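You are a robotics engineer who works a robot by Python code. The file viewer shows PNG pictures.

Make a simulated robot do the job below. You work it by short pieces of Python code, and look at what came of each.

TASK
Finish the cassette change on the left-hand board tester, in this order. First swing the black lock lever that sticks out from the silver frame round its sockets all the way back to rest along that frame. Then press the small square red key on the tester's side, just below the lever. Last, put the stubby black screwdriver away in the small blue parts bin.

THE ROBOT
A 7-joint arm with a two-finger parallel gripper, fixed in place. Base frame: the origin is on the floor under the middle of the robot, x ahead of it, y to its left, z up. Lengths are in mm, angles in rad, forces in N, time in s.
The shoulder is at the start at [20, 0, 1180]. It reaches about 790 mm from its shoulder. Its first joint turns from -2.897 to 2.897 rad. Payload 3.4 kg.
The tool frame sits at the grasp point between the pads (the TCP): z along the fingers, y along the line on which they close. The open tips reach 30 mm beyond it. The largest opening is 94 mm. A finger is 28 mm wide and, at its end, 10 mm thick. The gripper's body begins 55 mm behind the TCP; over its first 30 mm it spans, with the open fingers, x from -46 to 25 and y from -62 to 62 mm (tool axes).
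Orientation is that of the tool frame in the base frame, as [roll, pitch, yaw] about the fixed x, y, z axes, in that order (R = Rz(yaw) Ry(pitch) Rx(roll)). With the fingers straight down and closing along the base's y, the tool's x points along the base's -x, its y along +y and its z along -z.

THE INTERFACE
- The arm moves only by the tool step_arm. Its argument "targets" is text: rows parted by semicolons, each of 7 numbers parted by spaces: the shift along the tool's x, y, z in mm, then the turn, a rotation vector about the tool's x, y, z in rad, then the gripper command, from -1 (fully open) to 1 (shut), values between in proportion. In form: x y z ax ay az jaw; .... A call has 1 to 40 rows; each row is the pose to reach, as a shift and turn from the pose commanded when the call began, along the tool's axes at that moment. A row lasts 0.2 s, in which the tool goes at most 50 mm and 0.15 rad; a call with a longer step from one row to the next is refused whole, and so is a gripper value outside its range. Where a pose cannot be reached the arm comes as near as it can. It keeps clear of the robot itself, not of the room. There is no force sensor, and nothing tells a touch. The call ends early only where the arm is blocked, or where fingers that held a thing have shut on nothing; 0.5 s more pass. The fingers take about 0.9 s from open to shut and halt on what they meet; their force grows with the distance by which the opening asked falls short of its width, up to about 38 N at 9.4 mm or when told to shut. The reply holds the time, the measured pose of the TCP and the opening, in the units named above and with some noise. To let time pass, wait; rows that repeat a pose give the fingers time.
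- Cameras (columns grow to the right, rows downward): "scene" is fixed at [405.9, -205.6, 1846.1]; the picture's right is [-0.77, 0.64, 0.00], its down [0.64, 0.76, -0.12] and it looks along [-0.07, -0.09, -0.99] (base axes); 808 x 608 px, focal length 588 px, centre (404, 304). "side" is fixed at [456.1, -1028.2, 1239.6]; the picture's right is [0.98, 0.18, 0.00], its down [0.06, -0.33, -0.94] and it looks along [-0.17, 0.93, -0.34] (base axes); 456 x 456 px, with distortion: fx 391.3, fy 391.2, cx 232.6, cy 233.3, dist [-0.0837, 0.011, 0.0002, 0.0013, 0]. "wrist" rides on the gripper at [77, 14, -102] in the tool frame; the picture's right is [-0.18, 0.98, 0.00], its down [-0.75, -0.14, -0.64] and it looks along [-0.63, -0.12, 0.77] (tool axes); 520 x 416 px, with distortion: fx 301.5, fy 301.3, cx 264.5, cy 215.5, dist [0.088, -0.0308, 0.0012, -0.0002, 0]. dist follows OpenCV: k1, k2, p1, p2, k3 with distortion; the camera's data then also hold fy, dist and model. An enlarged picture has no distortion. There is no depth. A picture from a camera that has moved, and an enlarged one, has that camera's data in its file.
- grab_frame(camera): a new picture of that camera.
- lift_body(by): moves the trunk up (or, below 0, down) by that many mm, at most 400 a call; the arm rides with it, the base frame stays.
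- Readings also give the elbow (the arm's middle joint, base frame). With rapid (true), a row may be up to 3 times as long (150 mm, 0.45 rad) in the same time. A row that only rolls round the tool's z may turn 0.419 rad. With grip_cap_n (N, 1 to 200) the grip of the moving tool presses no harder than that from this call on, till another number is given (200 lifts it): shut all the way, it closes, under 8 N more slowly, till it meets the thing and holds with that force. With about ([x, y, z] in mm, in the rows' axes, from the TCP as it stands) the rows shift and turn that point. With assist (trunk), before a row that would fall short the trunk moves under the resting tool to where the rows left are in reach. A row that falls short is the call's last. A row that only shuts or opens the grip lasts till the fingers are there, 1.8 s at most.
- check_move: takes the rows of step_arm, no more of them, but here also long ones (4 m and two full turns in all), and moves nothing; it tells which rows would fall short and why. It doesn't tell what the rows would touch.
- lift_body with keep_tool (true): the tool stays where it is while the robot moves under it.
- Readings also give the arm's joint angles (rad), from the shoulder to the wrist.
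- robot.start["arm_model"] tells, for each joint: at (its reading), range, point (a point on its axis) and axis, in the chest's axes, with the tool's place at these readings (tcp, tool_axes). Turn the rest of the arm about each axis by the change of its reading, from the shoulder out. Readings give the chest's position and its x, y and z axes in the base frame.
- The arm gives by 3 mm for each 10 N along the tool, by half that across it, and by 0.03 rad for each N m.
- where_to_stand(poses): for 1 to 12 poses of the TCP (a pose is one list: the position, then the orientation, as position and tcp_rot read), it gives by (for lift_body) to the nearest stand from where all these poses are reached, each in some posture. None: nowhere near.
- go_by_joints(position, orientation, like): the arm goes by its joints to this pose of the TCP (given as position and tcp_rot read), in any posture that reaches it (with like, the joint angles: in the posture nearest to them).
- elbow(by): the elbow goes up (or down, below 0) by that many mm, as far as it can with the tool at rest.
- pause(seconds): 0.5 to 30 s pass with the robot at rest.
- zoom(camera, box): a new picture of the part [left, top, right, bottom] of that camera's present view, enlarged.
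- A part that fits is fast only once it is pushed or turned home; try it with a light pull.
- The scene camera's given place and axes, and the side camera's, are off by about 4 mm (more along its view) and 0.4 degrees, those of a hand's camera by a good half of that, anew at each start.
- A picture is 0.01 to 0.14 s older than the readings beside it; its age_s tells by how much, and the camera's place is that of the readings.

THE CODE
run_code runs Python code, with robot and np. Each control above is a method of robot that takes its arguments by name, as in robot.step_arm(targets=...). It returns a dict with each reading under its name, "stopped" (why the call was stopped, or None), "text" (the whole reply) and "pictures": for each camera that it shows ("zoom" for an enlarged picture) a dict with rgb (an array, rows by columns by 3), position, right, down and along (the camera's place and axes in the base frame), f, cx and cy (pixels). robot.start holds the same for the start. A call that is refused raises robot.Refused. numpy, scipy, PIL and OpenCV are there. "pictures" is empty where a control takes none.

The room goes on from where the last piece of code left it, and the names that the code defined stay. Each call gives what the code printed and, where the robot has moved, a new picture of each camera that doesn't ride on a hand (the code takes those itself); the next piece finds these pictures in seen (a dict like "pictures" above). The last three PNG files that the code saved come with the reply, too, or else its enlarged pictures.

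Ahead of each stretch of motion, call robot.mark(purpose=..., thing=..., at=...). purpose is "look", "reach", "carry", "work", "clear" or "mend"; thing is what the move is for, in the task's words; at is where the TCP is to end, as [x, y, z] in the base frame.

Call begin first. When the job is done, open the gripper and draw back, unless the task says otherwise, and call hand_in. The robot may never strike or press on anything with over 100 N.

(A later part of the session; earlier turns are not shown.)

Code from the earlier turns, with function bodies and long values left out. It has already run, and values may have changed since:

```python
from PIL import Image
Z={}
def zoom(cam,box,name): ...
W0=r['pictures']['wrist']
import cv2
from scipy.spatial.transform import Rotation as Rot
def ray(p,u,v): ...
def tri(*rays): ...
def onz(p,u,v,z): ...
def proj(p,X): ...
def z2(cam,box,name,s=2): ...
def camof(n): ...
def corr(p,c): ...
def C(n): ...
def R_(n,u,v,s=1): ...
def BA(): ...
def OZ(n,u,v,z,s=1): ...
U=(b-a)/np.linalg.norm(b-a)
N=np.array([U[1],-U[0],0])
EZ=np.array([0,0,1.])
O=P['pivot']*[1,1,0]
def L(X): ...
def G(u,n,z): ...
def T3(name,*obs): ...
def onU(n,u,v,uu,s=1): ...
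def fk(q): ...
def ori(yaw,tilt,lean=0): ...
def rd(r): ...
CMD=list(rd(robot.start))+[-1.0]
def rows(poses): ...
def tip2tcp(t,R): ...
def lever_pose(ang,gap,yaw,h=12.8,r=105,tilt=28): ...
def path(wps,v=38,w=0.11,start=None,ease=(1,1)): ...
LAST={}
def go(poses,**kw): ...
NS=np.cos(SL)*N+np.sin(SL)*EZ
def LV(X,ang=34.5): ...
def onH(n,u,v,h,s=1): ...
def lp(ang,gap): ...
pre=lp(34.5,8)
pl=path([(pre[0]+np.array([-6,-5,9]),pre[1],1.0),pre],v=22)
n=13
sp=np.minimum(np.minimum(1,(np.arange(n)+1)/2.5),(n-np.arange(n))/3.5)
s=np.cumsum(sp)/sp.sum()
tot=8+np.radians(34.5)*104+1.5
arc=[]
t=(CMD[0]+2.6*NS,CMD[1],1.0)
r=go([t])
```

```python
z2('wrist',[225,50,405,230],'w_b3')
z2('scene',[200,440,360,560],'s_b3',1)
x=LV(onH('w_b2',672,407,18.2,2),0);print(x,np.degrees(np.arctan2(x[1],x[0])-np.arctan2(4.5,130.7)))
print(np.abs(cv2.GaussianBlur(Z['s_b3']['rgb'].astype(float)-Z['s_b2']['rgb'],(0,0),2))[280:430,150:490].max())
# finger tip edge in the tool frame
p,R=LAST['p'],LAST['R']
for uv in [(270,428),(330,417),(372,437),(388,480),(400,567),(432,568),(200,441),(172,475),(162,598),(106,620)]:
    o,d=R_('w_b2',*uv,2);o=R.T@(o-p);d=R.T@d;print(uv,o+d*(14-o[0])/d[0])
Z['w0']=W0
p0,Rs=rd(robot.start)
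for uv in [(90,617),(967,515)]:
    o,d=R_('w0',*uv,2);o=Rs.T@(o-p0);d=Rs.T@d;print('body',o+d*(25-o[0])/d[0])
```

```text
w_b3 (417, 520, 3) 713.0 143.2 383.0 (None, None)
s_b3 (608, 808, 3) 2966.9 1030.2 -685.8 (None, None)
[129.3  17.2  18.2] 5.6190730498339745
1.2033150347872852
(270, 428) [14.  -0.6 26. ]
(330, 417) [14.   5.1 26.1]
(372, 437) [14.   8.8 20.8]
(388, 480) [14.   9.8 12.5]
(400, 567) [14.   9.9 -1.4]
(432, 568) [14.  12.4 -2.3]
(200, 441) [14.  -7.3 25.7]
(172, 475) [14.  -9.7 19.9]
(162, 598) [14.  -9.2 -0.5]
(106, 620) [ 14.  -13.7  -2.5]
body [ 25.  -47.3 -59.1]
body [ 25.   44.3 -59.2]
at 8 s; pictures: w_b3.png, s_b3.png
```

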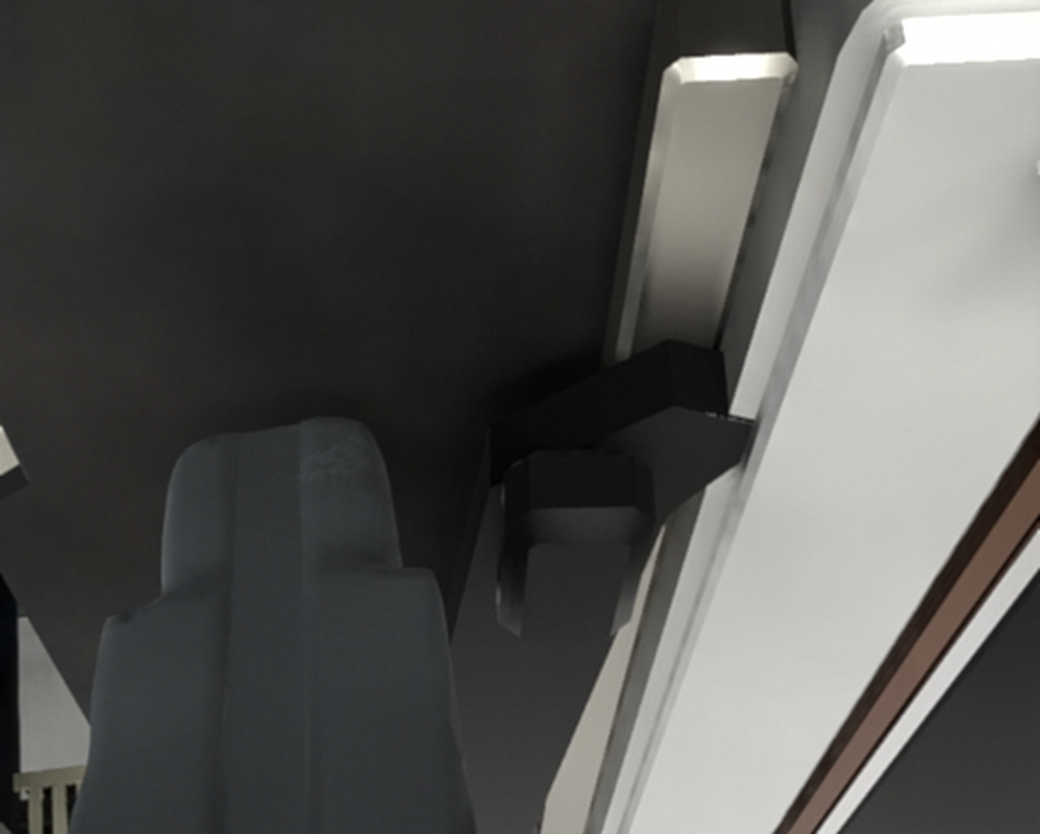

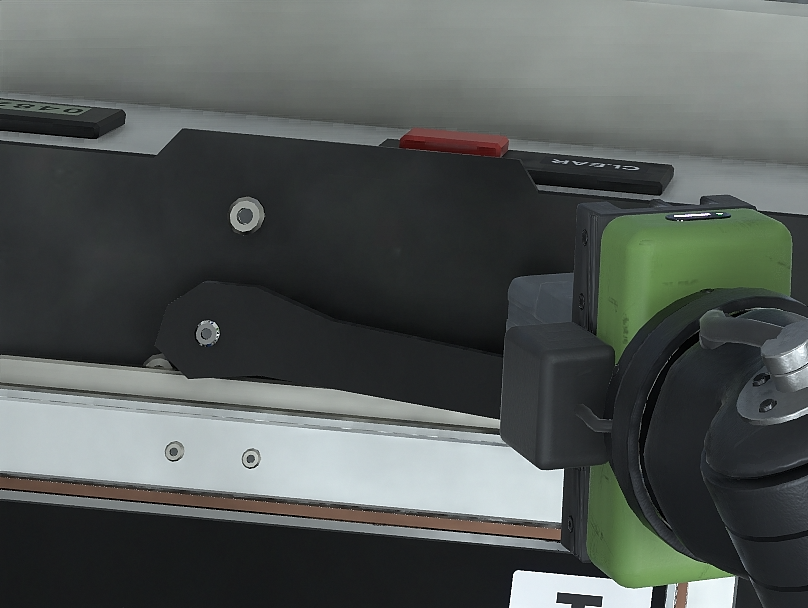

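```python
T3('conv screw',('s_tester',168,145,1),('w1',162,366,2))
def boxpts(x,y,z,st=6):
    g=np.stack(np.meshgrid(*[np.linspace(a,b,max(2,int((b-a)/st)+1)) for a,b in (x,y,z)]),-1).reshape(-1,3)
    m=np.zeros(len(g),bool)
    for i,(a,b) in enumerate((x,y,z)): m|=np.isclose(g[:,i],a)|np.isclose(g[:,i],b)
    return g[m]
def hand(j):
    h=(1-j)/2*47
    return {'tip':np.r_[boxpts((-14,14),(h,h+10),(2,30),4),boxpts((-14,14),(-h-10,-h),(2,30),4)],
     'fing':np.r_[boxpts((-14,14),(h,h+14),(-57,2),4),boxpts((-14,14),(-h-14,-h),(-57,2),4)],
     'body':np.r_[boxpts((-25,25),(-48,48),(-125,-55)),boxpts((-46,-25),(-22,22),(-100,-55)),boxpts((-38,38),(-38,38),(-240,-110),10)],
     'cam':np.r_[boxpts((66,103),(-2,30),(-130,-95)),boxpts((35,70),(0,20),(-132,-112))]}
OB={'tester':((-245,255),(-46,400),(760,863)),'top2':((-245,255),(-20,400),(760,868)),'lip':((-22,90),(-56,-40),(857,862)),'table':((-280,352),(-100,500),(0,763)),
 'latch':((213,237),(-6,85),(860,923)),'frame':((-130,175),(19,300),(860,900)),'conv':((-400,352),(-290,-200),(0,800)),'post':((312,352),(60,110),(760,1000)),'kplate':((33,134),(-49,-40),(805,842)),'key':((44,78),(-55,-40),(815,833))}
def clear(poses,OB,start=True):
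    best={}
    W=([tuple(CMD)] if start else [])+list(poses)
    Q=[W[0]]
    for a,b in zip(W,W[1:]):
        for t in (.33,.67,1): Q.append((a[0]+(b[0]-a[0])*t,a[1]@Rot.from_rotvec(Rot.from_matrix(a[1].T@b[1]).as_rotvec()*t).as_matrix(),a[2]+(b[2]-a[2])*t))
    for i,(p,R,j) in enumerate(Q):
        for hn,pts in hand(j).items():
            X=pts@R.T+p-O;X=np.c_[X@U,X@N,X[:,2]]
            for on,b in OB.items():
                b=np.array(b,float);e=np.maximum(b[:,0]-X,X-b[:,1]);d=(np.linalg.norm(np.maximum(e,0),axis=1)+np.minimum(e.max(1),0)).min()
                if d<best.get((hn,on),(1e9,))[0]:best[(hn,on)]=(round(float(d),1),round(i/3,1))
    print(sorted([(v,k) for k,v in best.items() if v[0]<30]))
Rk=ori(15,48);cp=np.array([-13.3,8,28.])
def kp(n,du=0,dz=0): return (G(60.7+du,n,824+dz)-Rk@cp,Rk,1.0)
Ra=ori(-30,30);Rb=ori(-8,39)
wps=[(tip2tcp(G(101,-62,886),Ra),Ra,1.0),(tip2tcp(G(84,-102,856),Rb),Rb,1.0),(kp(-84,2,2)[0],ori(12,47),1.0),kp(-68)]
pl=path(wps,v=30,w=0.125)
for p,R,j in pl:print(L(p+R@cp))
clear(pl,OB);clear([kp(-50)],OB,False)
print(robot.check_move(targets=rows(pl+[kp(-45)]))['text'])
```

```text
conv screw [ 737.1 -512.5  785. ] [-216.3 -218.5  785. ] [1.2, 1.2]
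[ 94.4 -13.5 890. ]
[ 94.1 -29.8 892.6]
[ 92.9 -51.4 894.4]
[ 90.9 -67.3 891.4]
[ 87.9 -80.8 883.3]
[ 84.3 -89.1 873.1]
[ 80.2 -89.6 862.8]
[ 73.6 -87.7 849.4]
[ 66.4 -86.1 835.4]
[ 61.8 -84.8 826.5]
[ 60.8 -75.9 824.4]
[ 60.7 -68.  824. ]
[((5.6, 0.0), ('tip', 'top2')), ((10.3, 12.0), ('tip', 'key')), ((10.6, 0.0), ('tip', 'tester')), ((16.3, 12.0), ('tip', 'kplate')), ((19.9, 12.0), ('cam', 'conv')), ((20.2, 0.0), ('fing', 'frame')), ((22.3, 0.0), ('tip', 'frame')), ((24.6, 1.3), ('tip', 'lip')), ((25.5, 0.0), ('cam', 'latch')), ((27.8, 12.0), ('fing', 'key')), ((29.5, 12.0), ('fing', 'lip'))]
[((-7.3, 0.0), ('tip', 'key')), ((-1.7, 0.0), ('tip', 'kplate')), ((1.3, 0.0), ('tip', 'tester')), ((12.2, 0.0), ('fing', 'key')), ((14.3, 0.0), ('fing', 'kplate')), ((15.8, 0.0), ('fing', 'lip')), ((17.3, 0.0), ('fing', 'tester')), ((17.7, 0.0), ('tip', 'lip')), ((19.9, 0.0), ('cam', 'conv')), ((27.3, 0.0), ('tip', 'top2'))]
every row is in reach
at 8 s; pictures: scene, side
```

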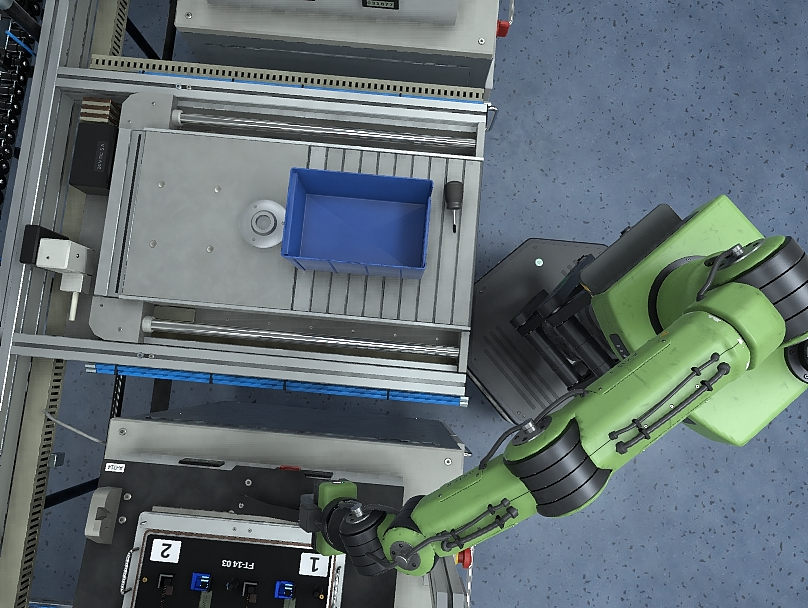

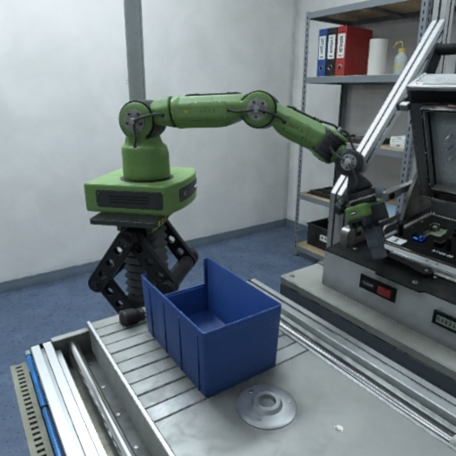

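```python
z2('side',[396,280,456,340],'d_cnt0')
robot.mark(purpose='reach',thing='small square red key',at=[float(x) for x in pl[-1][0]])
r=go(pl)
print('contact pt',L(LAST['p']+LAST['R']@cp))
z2('wrist',[205,90,365,240],'w_k0')
z2('side',[345,250,415,320],'d_k0')
z2('scene',[230,410,364,510],'s_k0',1);
```

```text
d_cnt0 (456, 456, 3) 2753.2 -1166.4 -326.8 (None, None)
12 rows; time_s: 10.9
position: [618.9, -228.7, 834.3]
tcp_rot: [3.137, 0.834, -2.886]
opening: 0.0
joint angles: [0.586, 1.702, -0.138, 0.552, -0.693, 0.14, -0.405]
elbow: [281.3, -177.2, 1104.2]
joints allow a turn about the tool's z of: [5.585, -2.967]
trunk travel left (down, up): [-299.0, 86.0]
chest position: [2.1, -0.9, 1179.3]
chest axes: [[1.0, 0.0, -0.0019], [0.0, 1.0, 0.0003], [0.0019, -0.0003, 1.0]]
stopped None | err (u,n,z) [-0.9 -3.3  1.4] rot err deg [0.  0.2 0.2] | tip [ 56.6 -81.8 814.1]
contact pt [ 59.7 -71.3 825.4]
w_k0 (417, 520, 3) 847.2 203.2 348.3 (None, None)
d_k0 (456, 456, 3) 2441.7 -705.8 -100.8 (None, None)
s_k0 (608, 808, 3) 3542.6 1049.2 -636.7 (None, None)
at 11 s; pictures: scene, side, w_k0.png, d_k0.png, s_k0.png
```

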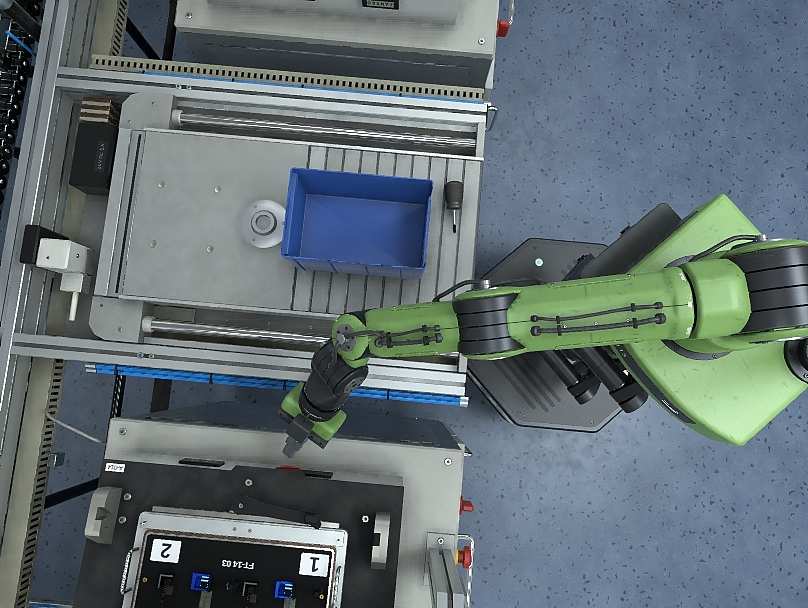

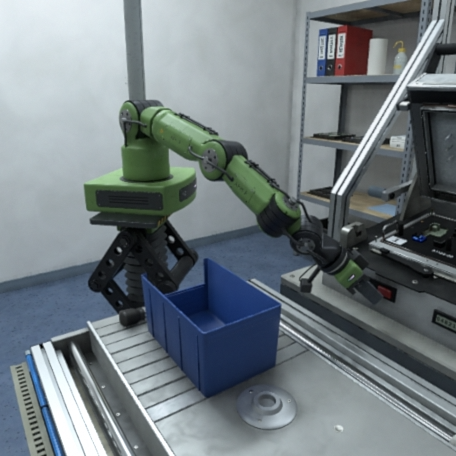

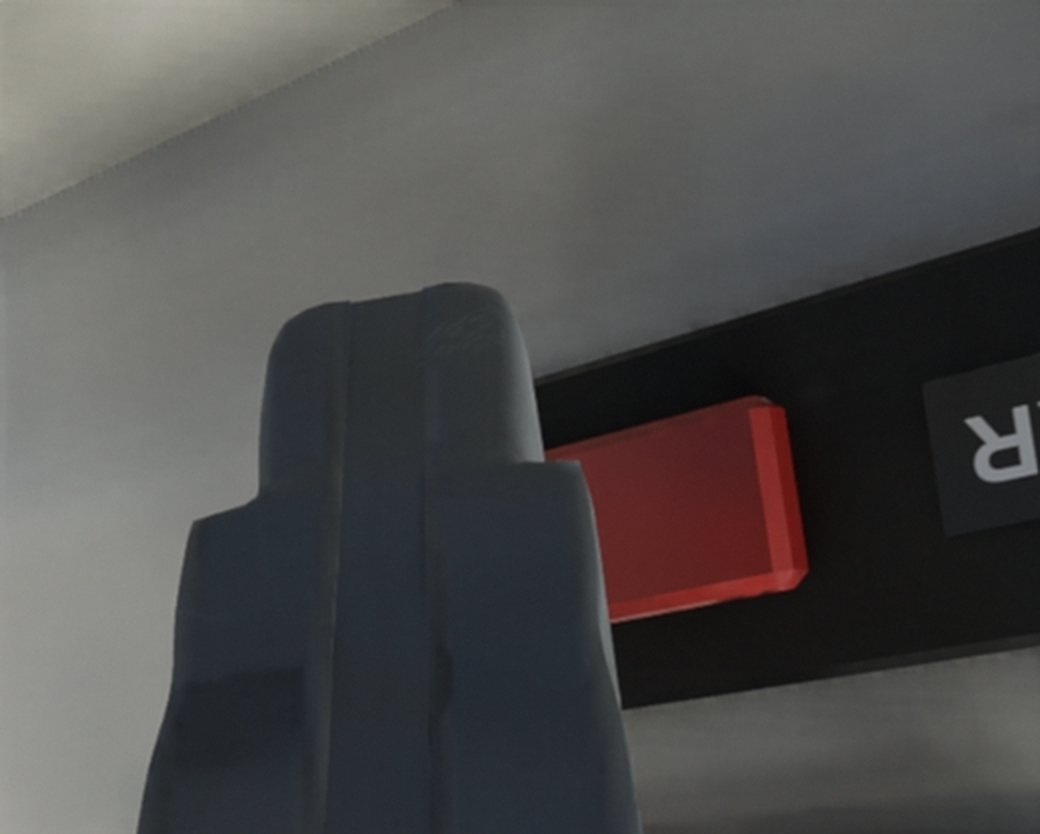

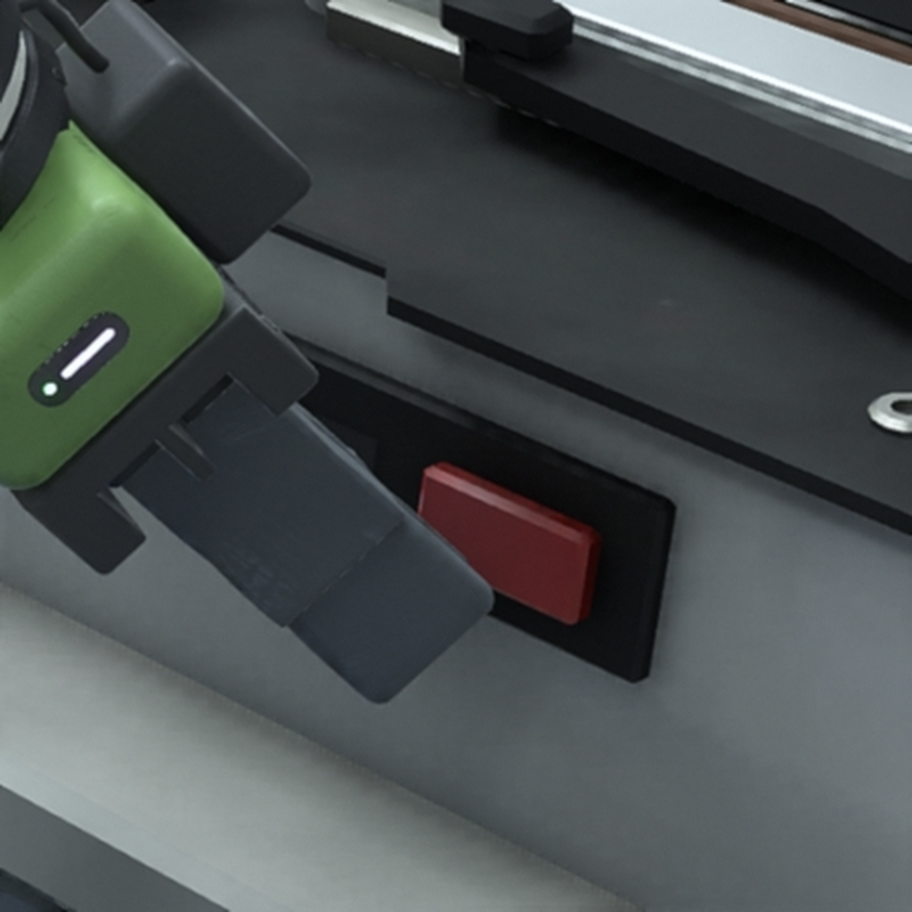

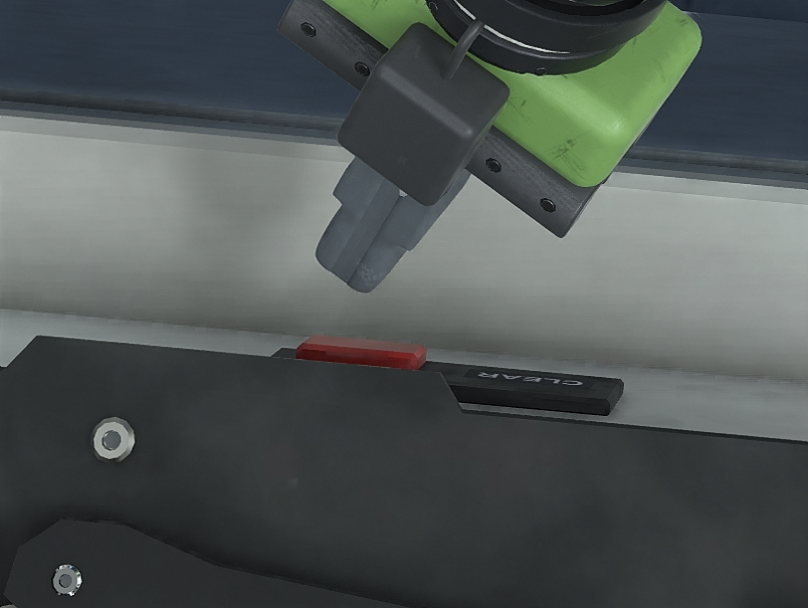

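```python
pr=[kp(n,0.7,-0.8) for n in (-62,-55,-50.5,-47.5,-45.5)]
robot.mark(purpose='work',thing='small square red key',at=[float(x) for x in pr[-1][0]])
r=go(pr)
print('contact pt',L(LAST['p']+LAST['R']@cp))
z2('wrist',[205,90,365,240],'w_k1')
z2('side',[345,250,415,320],'d_k1')
z2('scene',[230,410,364,510],'s_k1',1);
```

```text
5 rows; time_s: 12.2
position: [632.1, -213.5, 833.2]
tcp_rot: [-3.141, 0.832, -2.89]
opening: 0.0
joint angles: [0.552, 1.728, -0.108, 0.492, -0.644, 0.173, -0.384]
elbow: [284.0, -169.4, 1096.6]
joints allow a turn about the tool's z of: [5.411, -2.793]
trunk travel left (down, up): [-299.0, 86.0]
chest position: [1.0, -1.3, 1178.0]
chest axes: [[1.0, -0.0005, -0.001], [0.0005, 1.0, 0.001], [0.001, -0.001, 1.0]]
stopped None | err (u,n,z) [-0.3 -5.7  1.1] rot err deg [0.5 0.3 0.4] | tip [ 57.8 -61.8 813. ]
contact pt [ 60.9 -51.3 824.2]
w_k1 (417, 520, 3) 847.2 203.2 348.3 (None, None)
d_k1 (456, 456, 3) 2441.7 -705.8 -100.8 (None, None)
s_k1 (608, 808, 3) 3542.6 1049.2 -636.7 (None, None)
at 12 s; pictures: scene, side, w_k1.png, d_k1.png, s_k1.png
```

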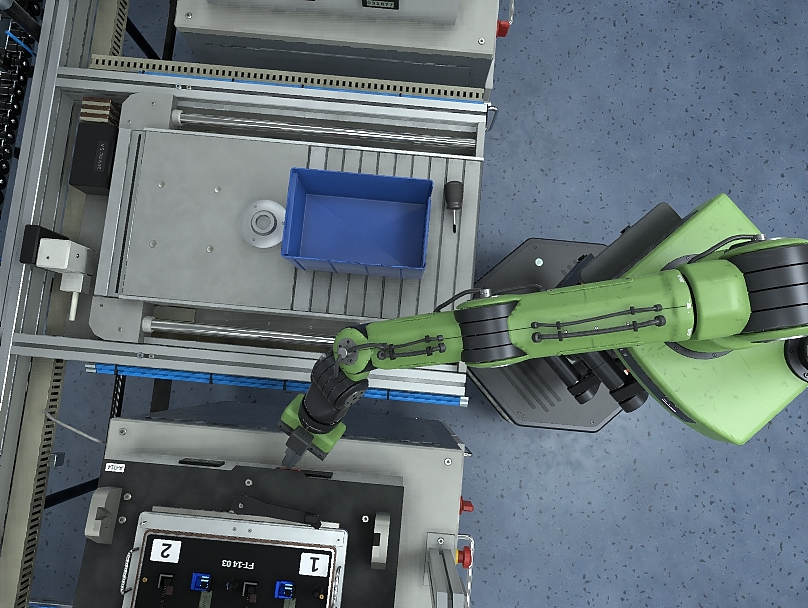

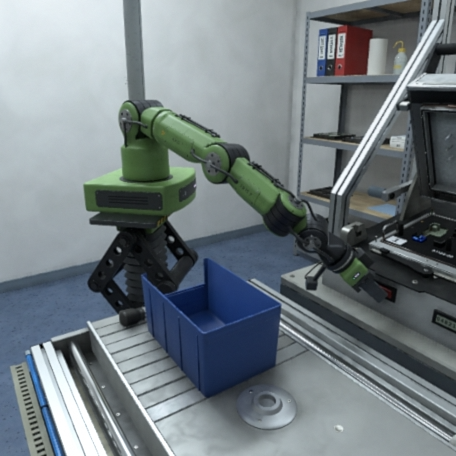

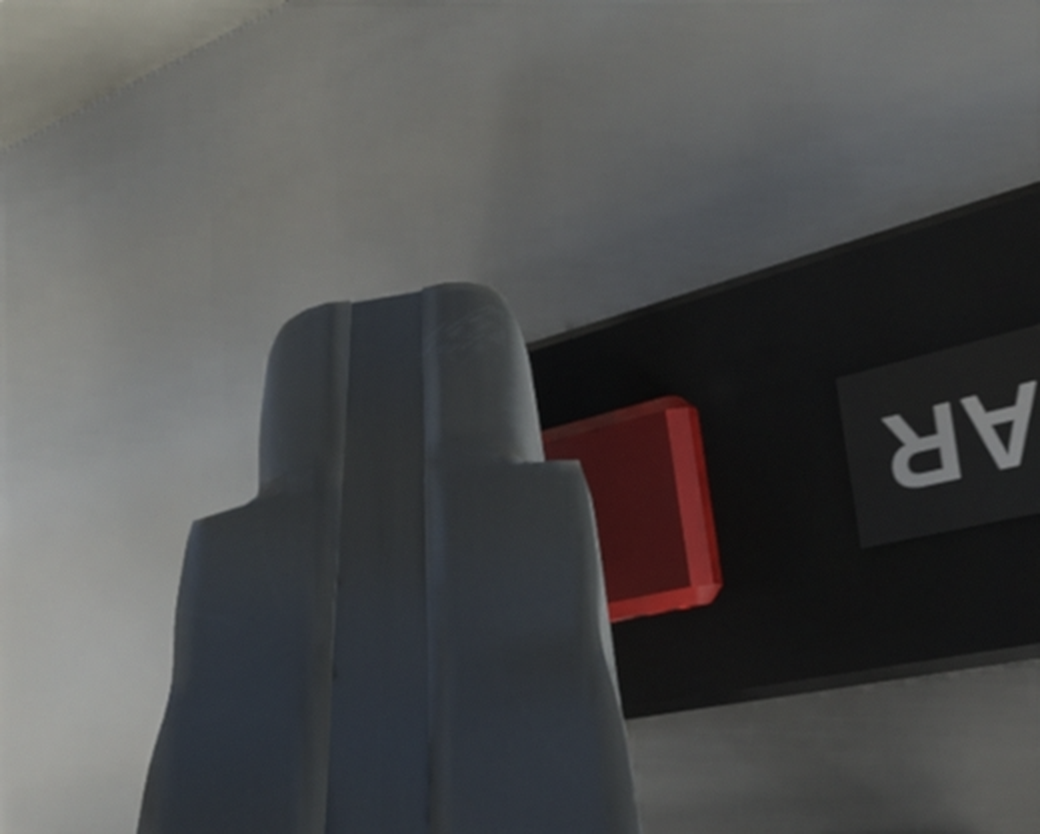

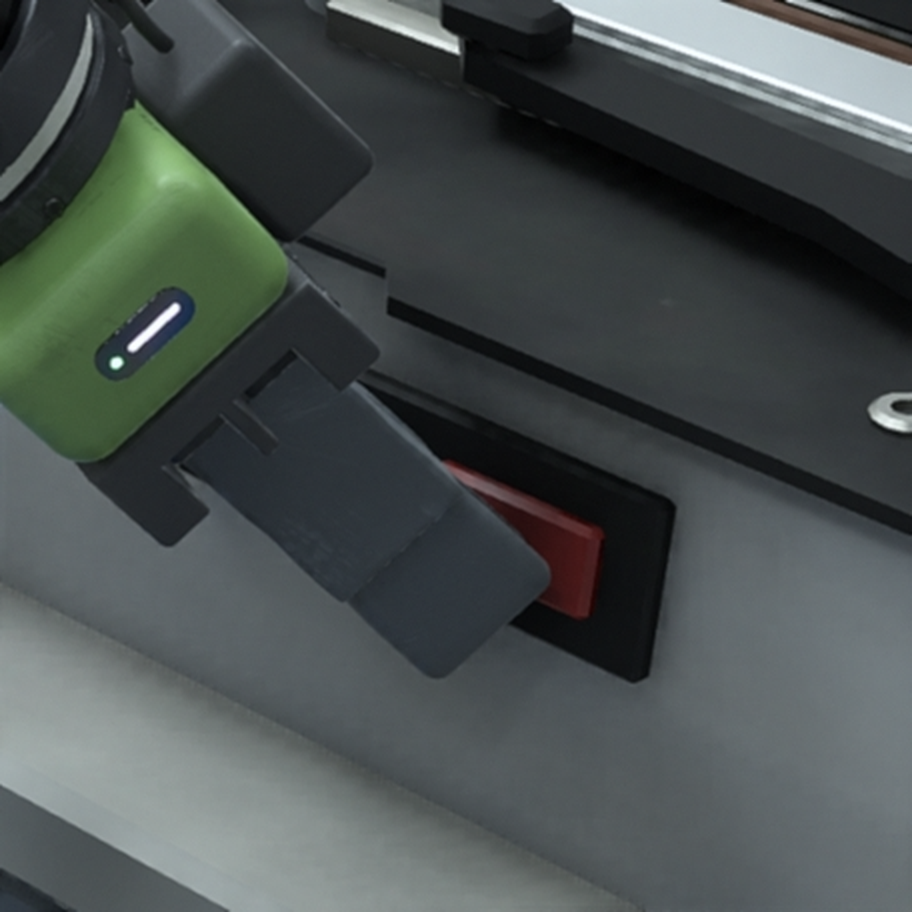

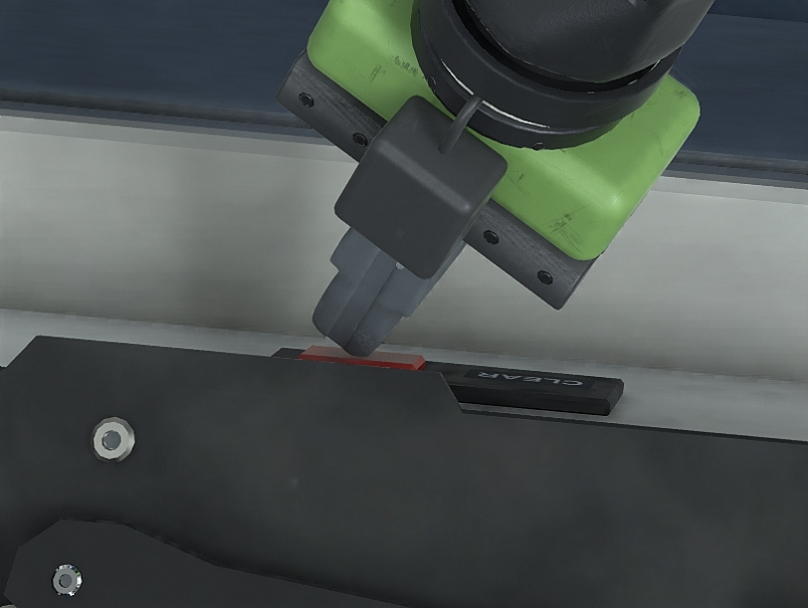

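```python
t=kp(-43.3,0.7,-0.8)
robot.mark(purpose='work',thing='small square red key',at=[float(x) for x in t[0]])
r=go([t])
print('contact pt',L(LAST['p']+LAST['R']@cp))
z2('scene',[230,410,364,510],'s_k2',1)
z2('side',[396,280,456,340],'d_cnt1',1)
im=np.vstack([Z[k]['rgb'][315:385,260:460] for k in ('s_k0','s_k1','s_k2')])
Image.fromarray(im).resize((800,840),Image.BICUBIC).save('kcmp.png')
# screwdriver and bin
T3('shaft root',('s_sd',390,302,1),('d_sd',603,392,2))
T3('handle end',('s_sd',387,126,1),('d_sd',330,465,2))
T3('handle mid',('s_sd',388,190,1),('d_sd',430,443,2))
for nm,uv,z in [('end',(387,125),818),('L1',(329,165),818),('R1',(448,165),818),('L2',(331,215),818),('R2',(446,215),818),('L3',(344,263),817),('R3',(434,263),817),('root',(390,303),816),('tip',(391,447),814)]: print(nm,L(OZ('s_sd',*uv,z)))
for uv in [(104,127),(585,169),(560,471),(70,427)]:print('rim',L(OZ('s_bin',*uv,922)))
for uv in [(157,218),(558,253),(135,425)]:print('floor',L(OZ('s_bin',*uv,805)))
for uv in [(150,474),(541,503)]:print('foot',L(OZ('s_bin',*uv,802)))
print('foot',L(OZ('d_sd',640,605,802,2)))
print('front wall top',onU('d_sd',860,170,258,2),L(OZ('s_sd',249,245,865)),L(OZ('s_sd',218,600,865)))
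print('edge rail',L(OZ('s_bin',752,100,808)),L(OZ('s_bin',200,53,808)))
```

```text
1 rows; time_s: 12.6
position: [632.0, -214.0, 832.9]
tcp_rot: [3.14, 0.83, -2.891]
opening: 0.0
joint angles: [0.553, 1.74, -0.094, 0.459, -0.639, 0.201, -0.382]
elbow: [285.6, -166.8, 1091.8]
joints allow a turn about the tool's z of: [5.411, -2.793]
trunk travel left (down, up): [-299.0, 86.0]
chest position: [-0.5, -1.3, 1179.9]
chest axes: [[1.0, -0.0003, -0.0002], [0.0003, 1.0, 0.0011], [0.0002, -0.0011, 1.0]]
stopped None | err (u,n,z) [-0.5 -8.3  0.8] rot err deg [0.4 0.4 0.4] | tip [ 57.6 -62.3 812.7]
contact pt [ 60.6 -51.7 823.8]
s_k2 (608, 808, 3) 3542.6 1049.2 -636.7 (None, None)
d_cnt1 (456, 456, 3) 2753.2 -1166.4 -326.8 (None, None)
shaft root [ 150.6 -365.2  811.1] [ 303.1 -528.3  811.1] [1.9, 1.9]
handle end [ 118.  -405.6  817.2] [ 297.5 -579.9  817.2] [2.1, 2.1]
handle mid [ 129.6 -391.1  814. ] [ 299.6 -561.5  814. ] [2.0, 2.0]
end [ 298.4 -581.8  818. ]
L1 [ 282.2 -568.1  818. ]
R1 [ 317.5 -571.2  818. ]
L2 [ 284.  -552.9  818. ]
R2 [ 318.1 -556.   818. ]
L3 [ 289.1 -539.   817. ]
R3 [ 315.7 -541.3  817. ]
root [ 303.7 -528.3  816. ]
tip [ 307.6 -485.4  814. ]
rim [  26.1 -544.9  922. ]
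rim [ 259.7 -544.8  922. ]
rim [ 260.1 -396.4  922. ]
rim [  26.3 -396.8  922. ]
floor [  33.9 -536.1  805. ]
floor [ 252.1 -536.1  805. ]
floor [  34.4 -421.7  805. ]
foot [  44.7 -396.4  802. ]
foot [ 254.6 -399.4  802. ]
foot [ 248.5 -543.1  802. ]
front wall top [ 258.  -494.4  865.3] [ 259.4 -527.5  865. ] [ 259.3 -425.1  865. ]
edge rail [ 350.1 -629.9  808. ] [  47.9 -629.4  808. ]
at 13 s; pictures: scene, side, s_k2.png, d_cnt1.png, kcmp.png
```

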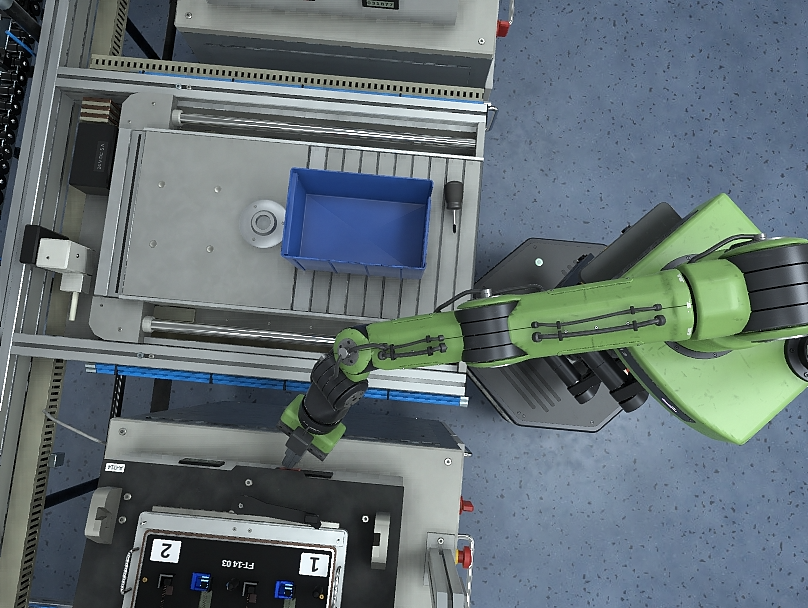

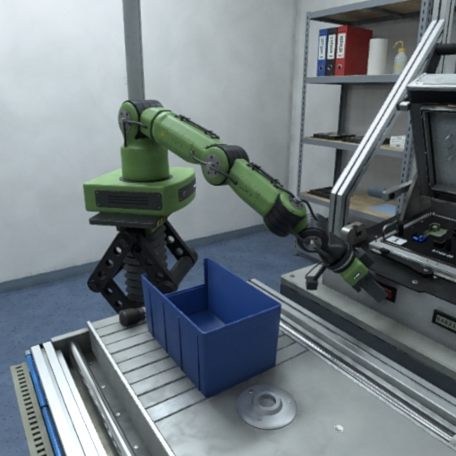

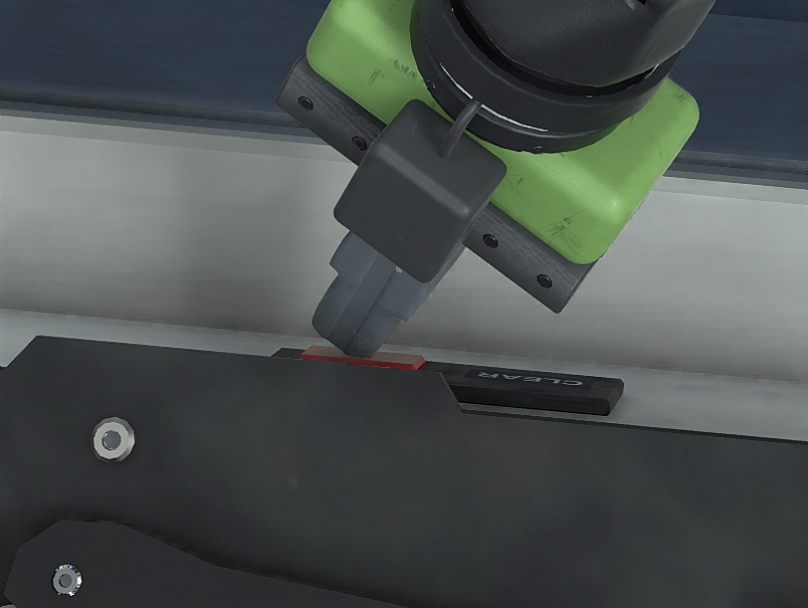

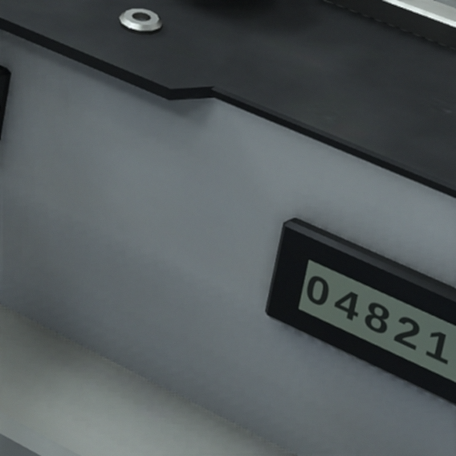

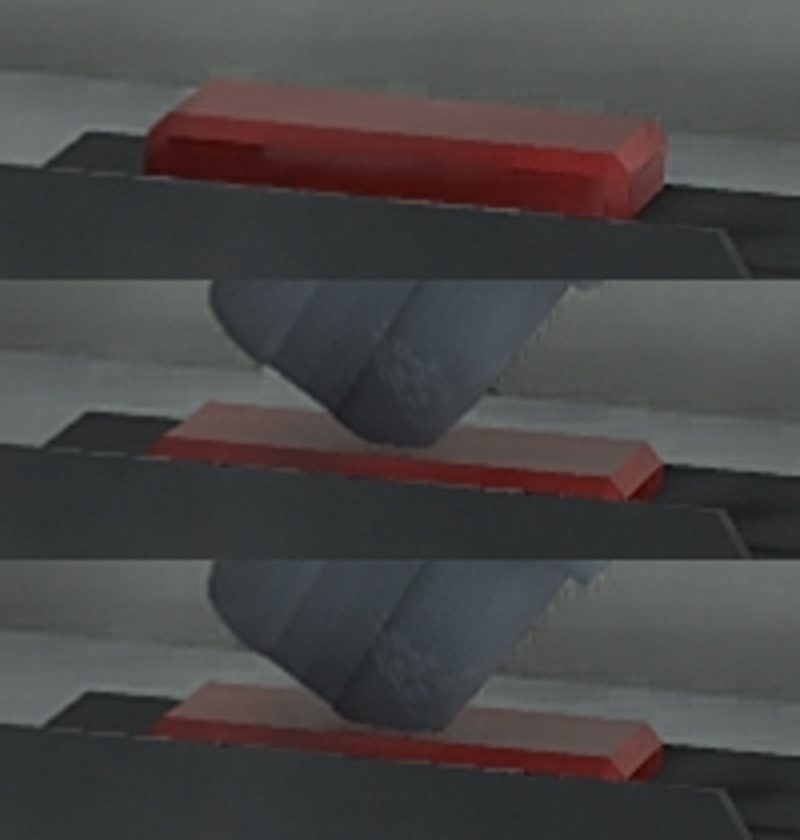

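```python
OB.update({'binS':((26,260),(-546,-537),(802,923)),'binN':((26,260),(-404,-395),(802,923)),'binB':((25,38),(-546,-395),(802,923)),'binF':((251,260),(-546,-395),(802,867)),
 'deck':((-300,350),(-630,-330),(700,802)),'rail':((-300,350),(-633,-626),(700,810)),'conv2':((-400,352),(-780,-690),(0,800))})
JO=-0.064
Rg=ori(50.6,25)
HC=G(300.6,-560,818)
def gp(back=0,j=JO,depth=6.5): return (HC+(depth-30-back)*Rg[:,2],Rg,j)
R1=ori(19,44);R2=ori(40,29);R3=ori(49,25)
rel=path([kp(-80,3,3)],v=25,ease=(1,0))
wps=[(tip2tcp(G(92,-160,872),R1),R1,0.9),(tip2tcp(G(240,-390,962),R2),R2,0.2),(tip2tcp(G(301,-555,945),R3),R3,JO),gp(68)]
pl=rel+path(wps,v=44,w=0.12,start=rel[-1],ease=(0,1))
for p,R,j in pl:print(L(p+30*R[:,2]),round(j,2))
print(max(np.linalg.norm(b[0]-a[0]) for a,b in zip(pl,pl[1:])))
clear(pl[2:],OB,False);clear([gp(68),gp(30),gp(0)],OB,False)
Rp=ori(-40,25);BC=G(165,-468,823);pp=(BC+(6.5-30)*Rp[:,2],Rp,JO)
clear([pp],OB,False)
print(robot.check_move(targets=rows(pl+[gp(0),gp(140),(pp[0]+130*EZ,Rp,JO),pp]))['text'])
```

```text
[ 58.6 -59.8 812.6] 1.0
[ 59.3 -72.1 813.9] 1.0
[ 60.5 -90.4 815.8] 1.0
[  73.3 -121.   843.4] 0.96
[  88.6 -153.2  867.9] 0.91
[ 107.4 -187.1  887.7] 0.81
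[ 129.1 -220.1  906.6] 0.71
[ 152.5 -253.   924.1] 0.6
[ 176.7 -286.6  939.5] 0.5
[ 200.8 -321.5  951.9] 0.4
[ 223.6 -358.5  959.9] 0.29
[ 243.6 -397.7  961.9] 0.19
[ 261.7 -437.7  960.4] 0.13
[ 278.6 -478.1  957.6] 0.07
[ 293.3 -519.   952.9] 0.01
[ 301.  -559.8  942. ] -0.06
[ 300.5 -576.7  909.5] -0.06
[ 299.2 -583.3  885.7] -0.06
[ 298.1 -585.9  873.7] -0.06
43.165826050272685
[((12.2, 13.7), ('tip', 'binS')), ((22.3, 0.0), ('tip', 'key')), ((22.9, 0.0), ('cam', 'conv')), ((26.0, 4.3), ('cam', 'binN')), ((27.4, 16.0), ('tip', 'binF')), ((28.3, 0.0), ('tip', 'kplate'))]
[((4.2, 2.0), ('tip', 'deck')), ((6.8, 2.0), ('tip', 'binF')), ((6.8, 2.0), ('tip', 'binS')), ((7.0, 2.0), ('fing', 'binF')), ((7.0, 2.0), ('fing', 'binS')), ((19.8, 2.0), ('body', 'binS')), ((29.6, 2.0), ('fing', 'deck'))]
[((9.2, 0.0), ('tip', 'deck')), ((14.8, 0.0), ('body', 'binS')), ((17.1, 0.0), ('body', 'binN')), ((24.8, 0.0), ('fing', 'binN')), ((26.1, 0.0), ('fing', 'binS')), ((27.8, 0.0), ('tip', 'binN'))]
every row is in reach
at 13 s; pictures: scene, side
```

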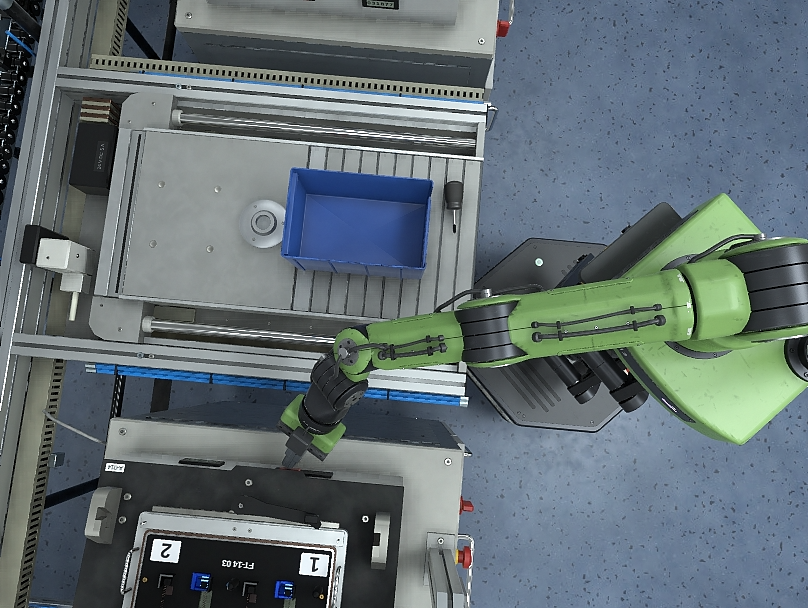

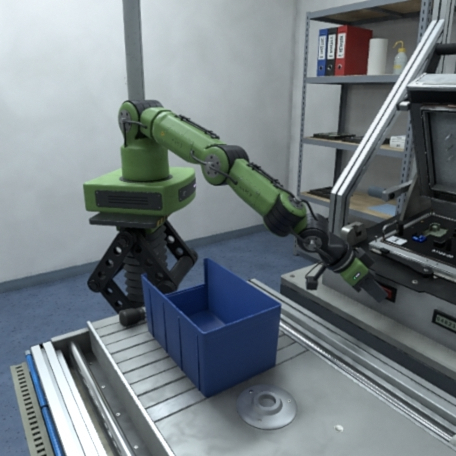

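```python
wps=[(tip2tcp(G(92,-160,875),R1),R1,0.9),(tip2tcp(G(245,-385,966),R2),R2,0.1),(tip2tcp(G(310,-562,950),R3),R3,JO),gp(68)]
pl=rel+path(wps,v=44,w=0.12,start=rel[-1],ease=(0,1))
pl=[(p,R,(1.0 if j>0.72 else j)) for p,R,j in pl]
clear(pl[2:],OB,False)
print(robot.check_move(targets=rows(pl))['text'])
robot.mark(purpose='reach',thing='stubby black screwdriver',at=[float(x) for x in gp(0)[0]])
r=go(pl)
z2('wrist',[150,10,390,200],'w_g0')
z2('side',[70,245,170,345],'d_g0')
z2('scene',[200,440,360,560],'s_b4',1);
```

```text
[((20.1, 14.7), ('tip', 'binS')), ((22.3, 0.0), ('tip', 'key')), ((22.9, 0.0), ('cam', 'conv')), ((27.4, 17.0), ('tip', 'binF')), ((28.3, 0.0), ('tip', 'kplate'))]
every row is in reach
20 rows; time_s: 17.7
position: [106.0, -420.1, 902.0]
tcp_rot: [3.141, 0.436, -2.262]
opening: 49.9
joint angles: [1.414, 1.295, -0.506, 1.147, -1.164, 0.766, -1.688]
elbow: [52.8, -317.5, 1242.2]
joints allow a turn about the tool's z of: [6.283, -1.396]
trunk travel left (down, up): [-299.0, 86.0]
chest position: [0.1, -1.2, 1180.0]
chest axes: [[1.0, 0.0, -0.0003], [0.0, 1.0, 0.0012], [0.0003, -0.0012, 1.0]]
stopped None | err (u,n,z) [-1.1 -0.2  1.1] rot err deg [0.1 0.  0.2] | tip [ 297.  -586.   874.8]
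w_g0 (417, 520, 3) 661.6 248.2 444.4 (None, None)
d_g0 (456, 456, 3) 1721.0 732.1 -49.2 (None, None)
s_b4 (608, 808, 3) 2966.9 1030.2 -685.8 (None, None)
at 18 s; pictures: scene, side, w_g0.png, d_g0.png, s_b4.png
```

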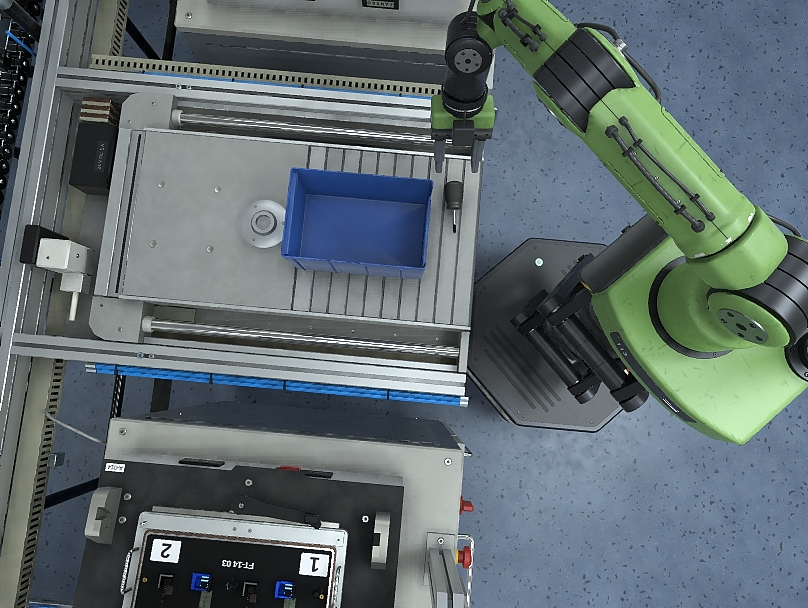

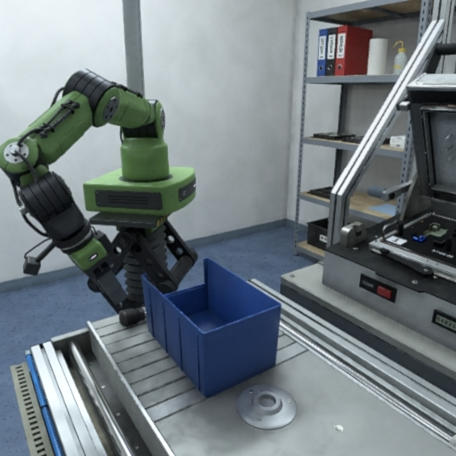

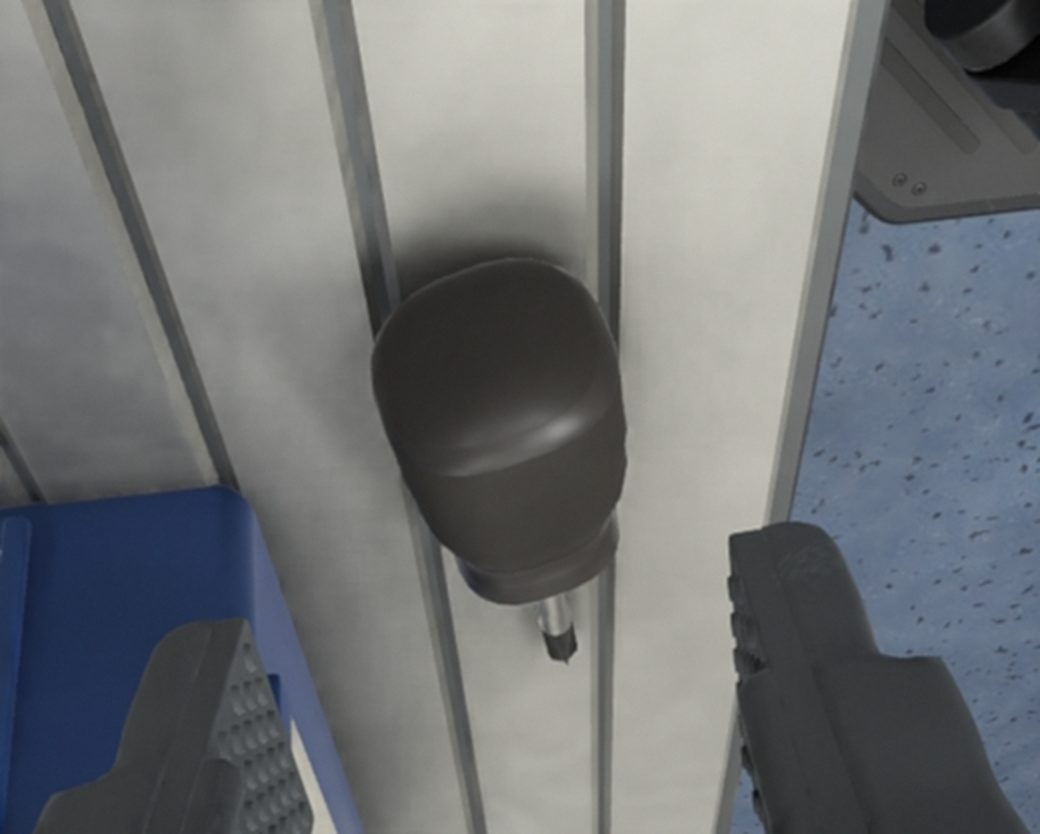

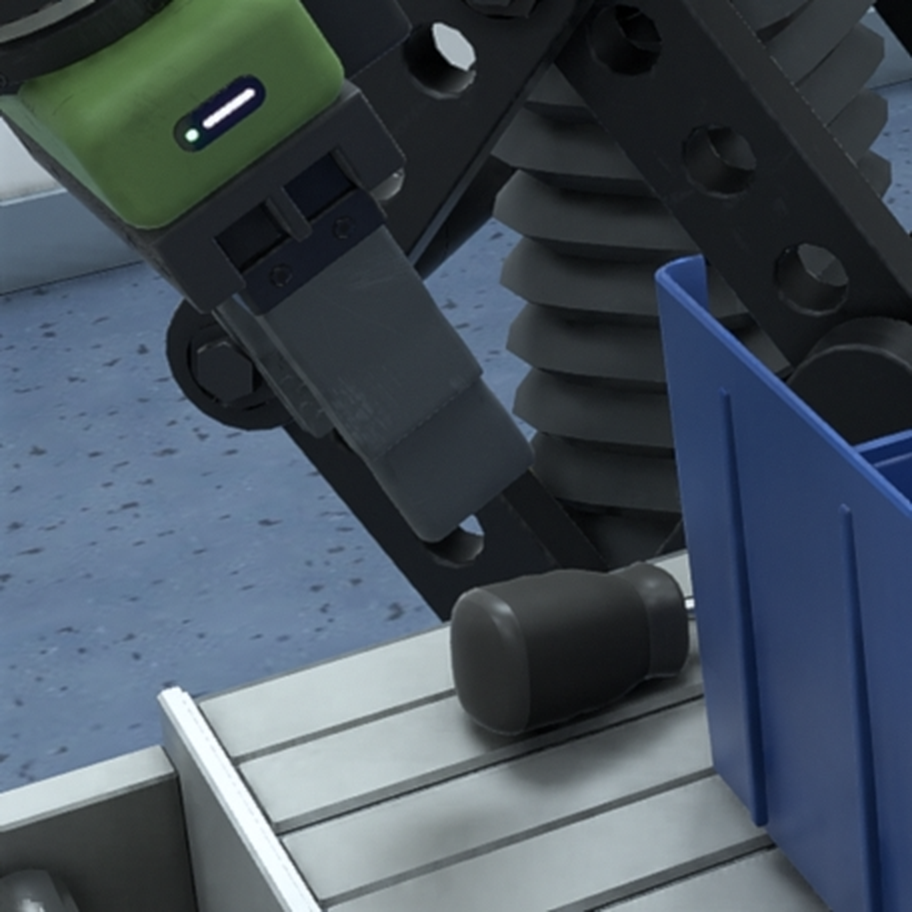

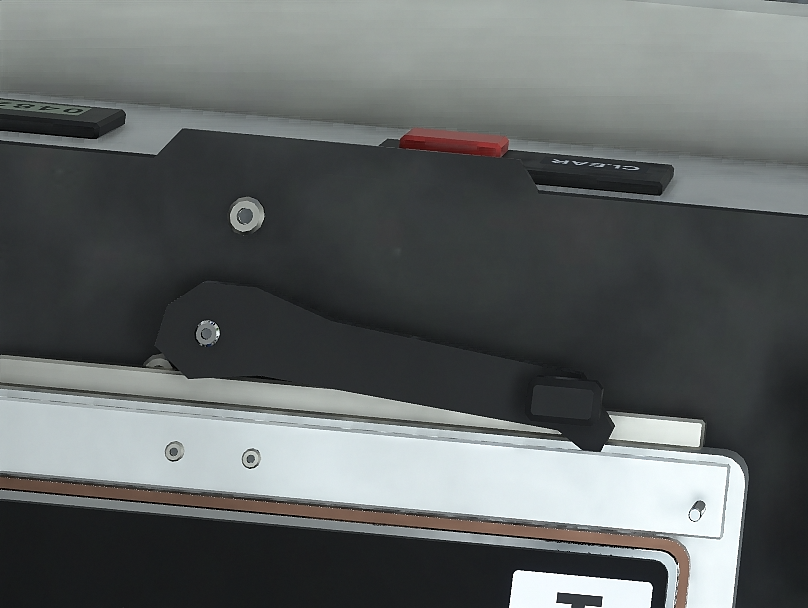

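```python
T3('tip',('s_sd',391,447,1),('w_g0',566,660,2))
T3('end',('s_sd',387,125,1),('w_g0',492,358,2))
T3('end3',('s_sd',387,125,1),('w_g0',492,358,2),('d_sd',330,465,2))
T3('bin foot',('w_g0',222,486,2),('d_sd',640,602,2))
T3('rib foot',('w_g0',15,519,2),('d_sd',700,678,2))
p,R=LAST['p'],LAST['R']
for loc in [(14,-32,29),(-14,-32,29)]:print(proj(C('d_g0'),p+R@np.array(loc))*2)
z2('scene',[400,120,533,220],'s_g0',1)
for loc in [(-14,-25,29),(-14,25,29)]:print(proj(C('s_g0'),p+R@np.array(loc)))
```

```text
tip [ 175.4 -332.8  803.9] [ 308.3 -487.9  803.9] [0.0, 0.0]
end [ 116.3 -405.8  819.6] [ 298.6 -581.3  819.6] [0.3, 0.3]
end3 [ 117.7 -405.1  817.3] [ 298.1 -579.8  817.3] [2.2, 0.9, 2.3]
bin foot [ 177.  -410.8  799.8] [ 252.1 -541.9  799.8] [0.4, 0.4]
rib foot [ 198.3 -436.9  805.2] [ 218.6 -545.4  805.2] [0.3, 0.3]
[426.7 541.7]
[533.9 454.7]
s_g0 (608, 808, 3) 3569.2 24.3 1118.1 (None, None)
[253.5 322.7]
[432.2 322.1]
at 18 s; pictures: s_g0.png
```

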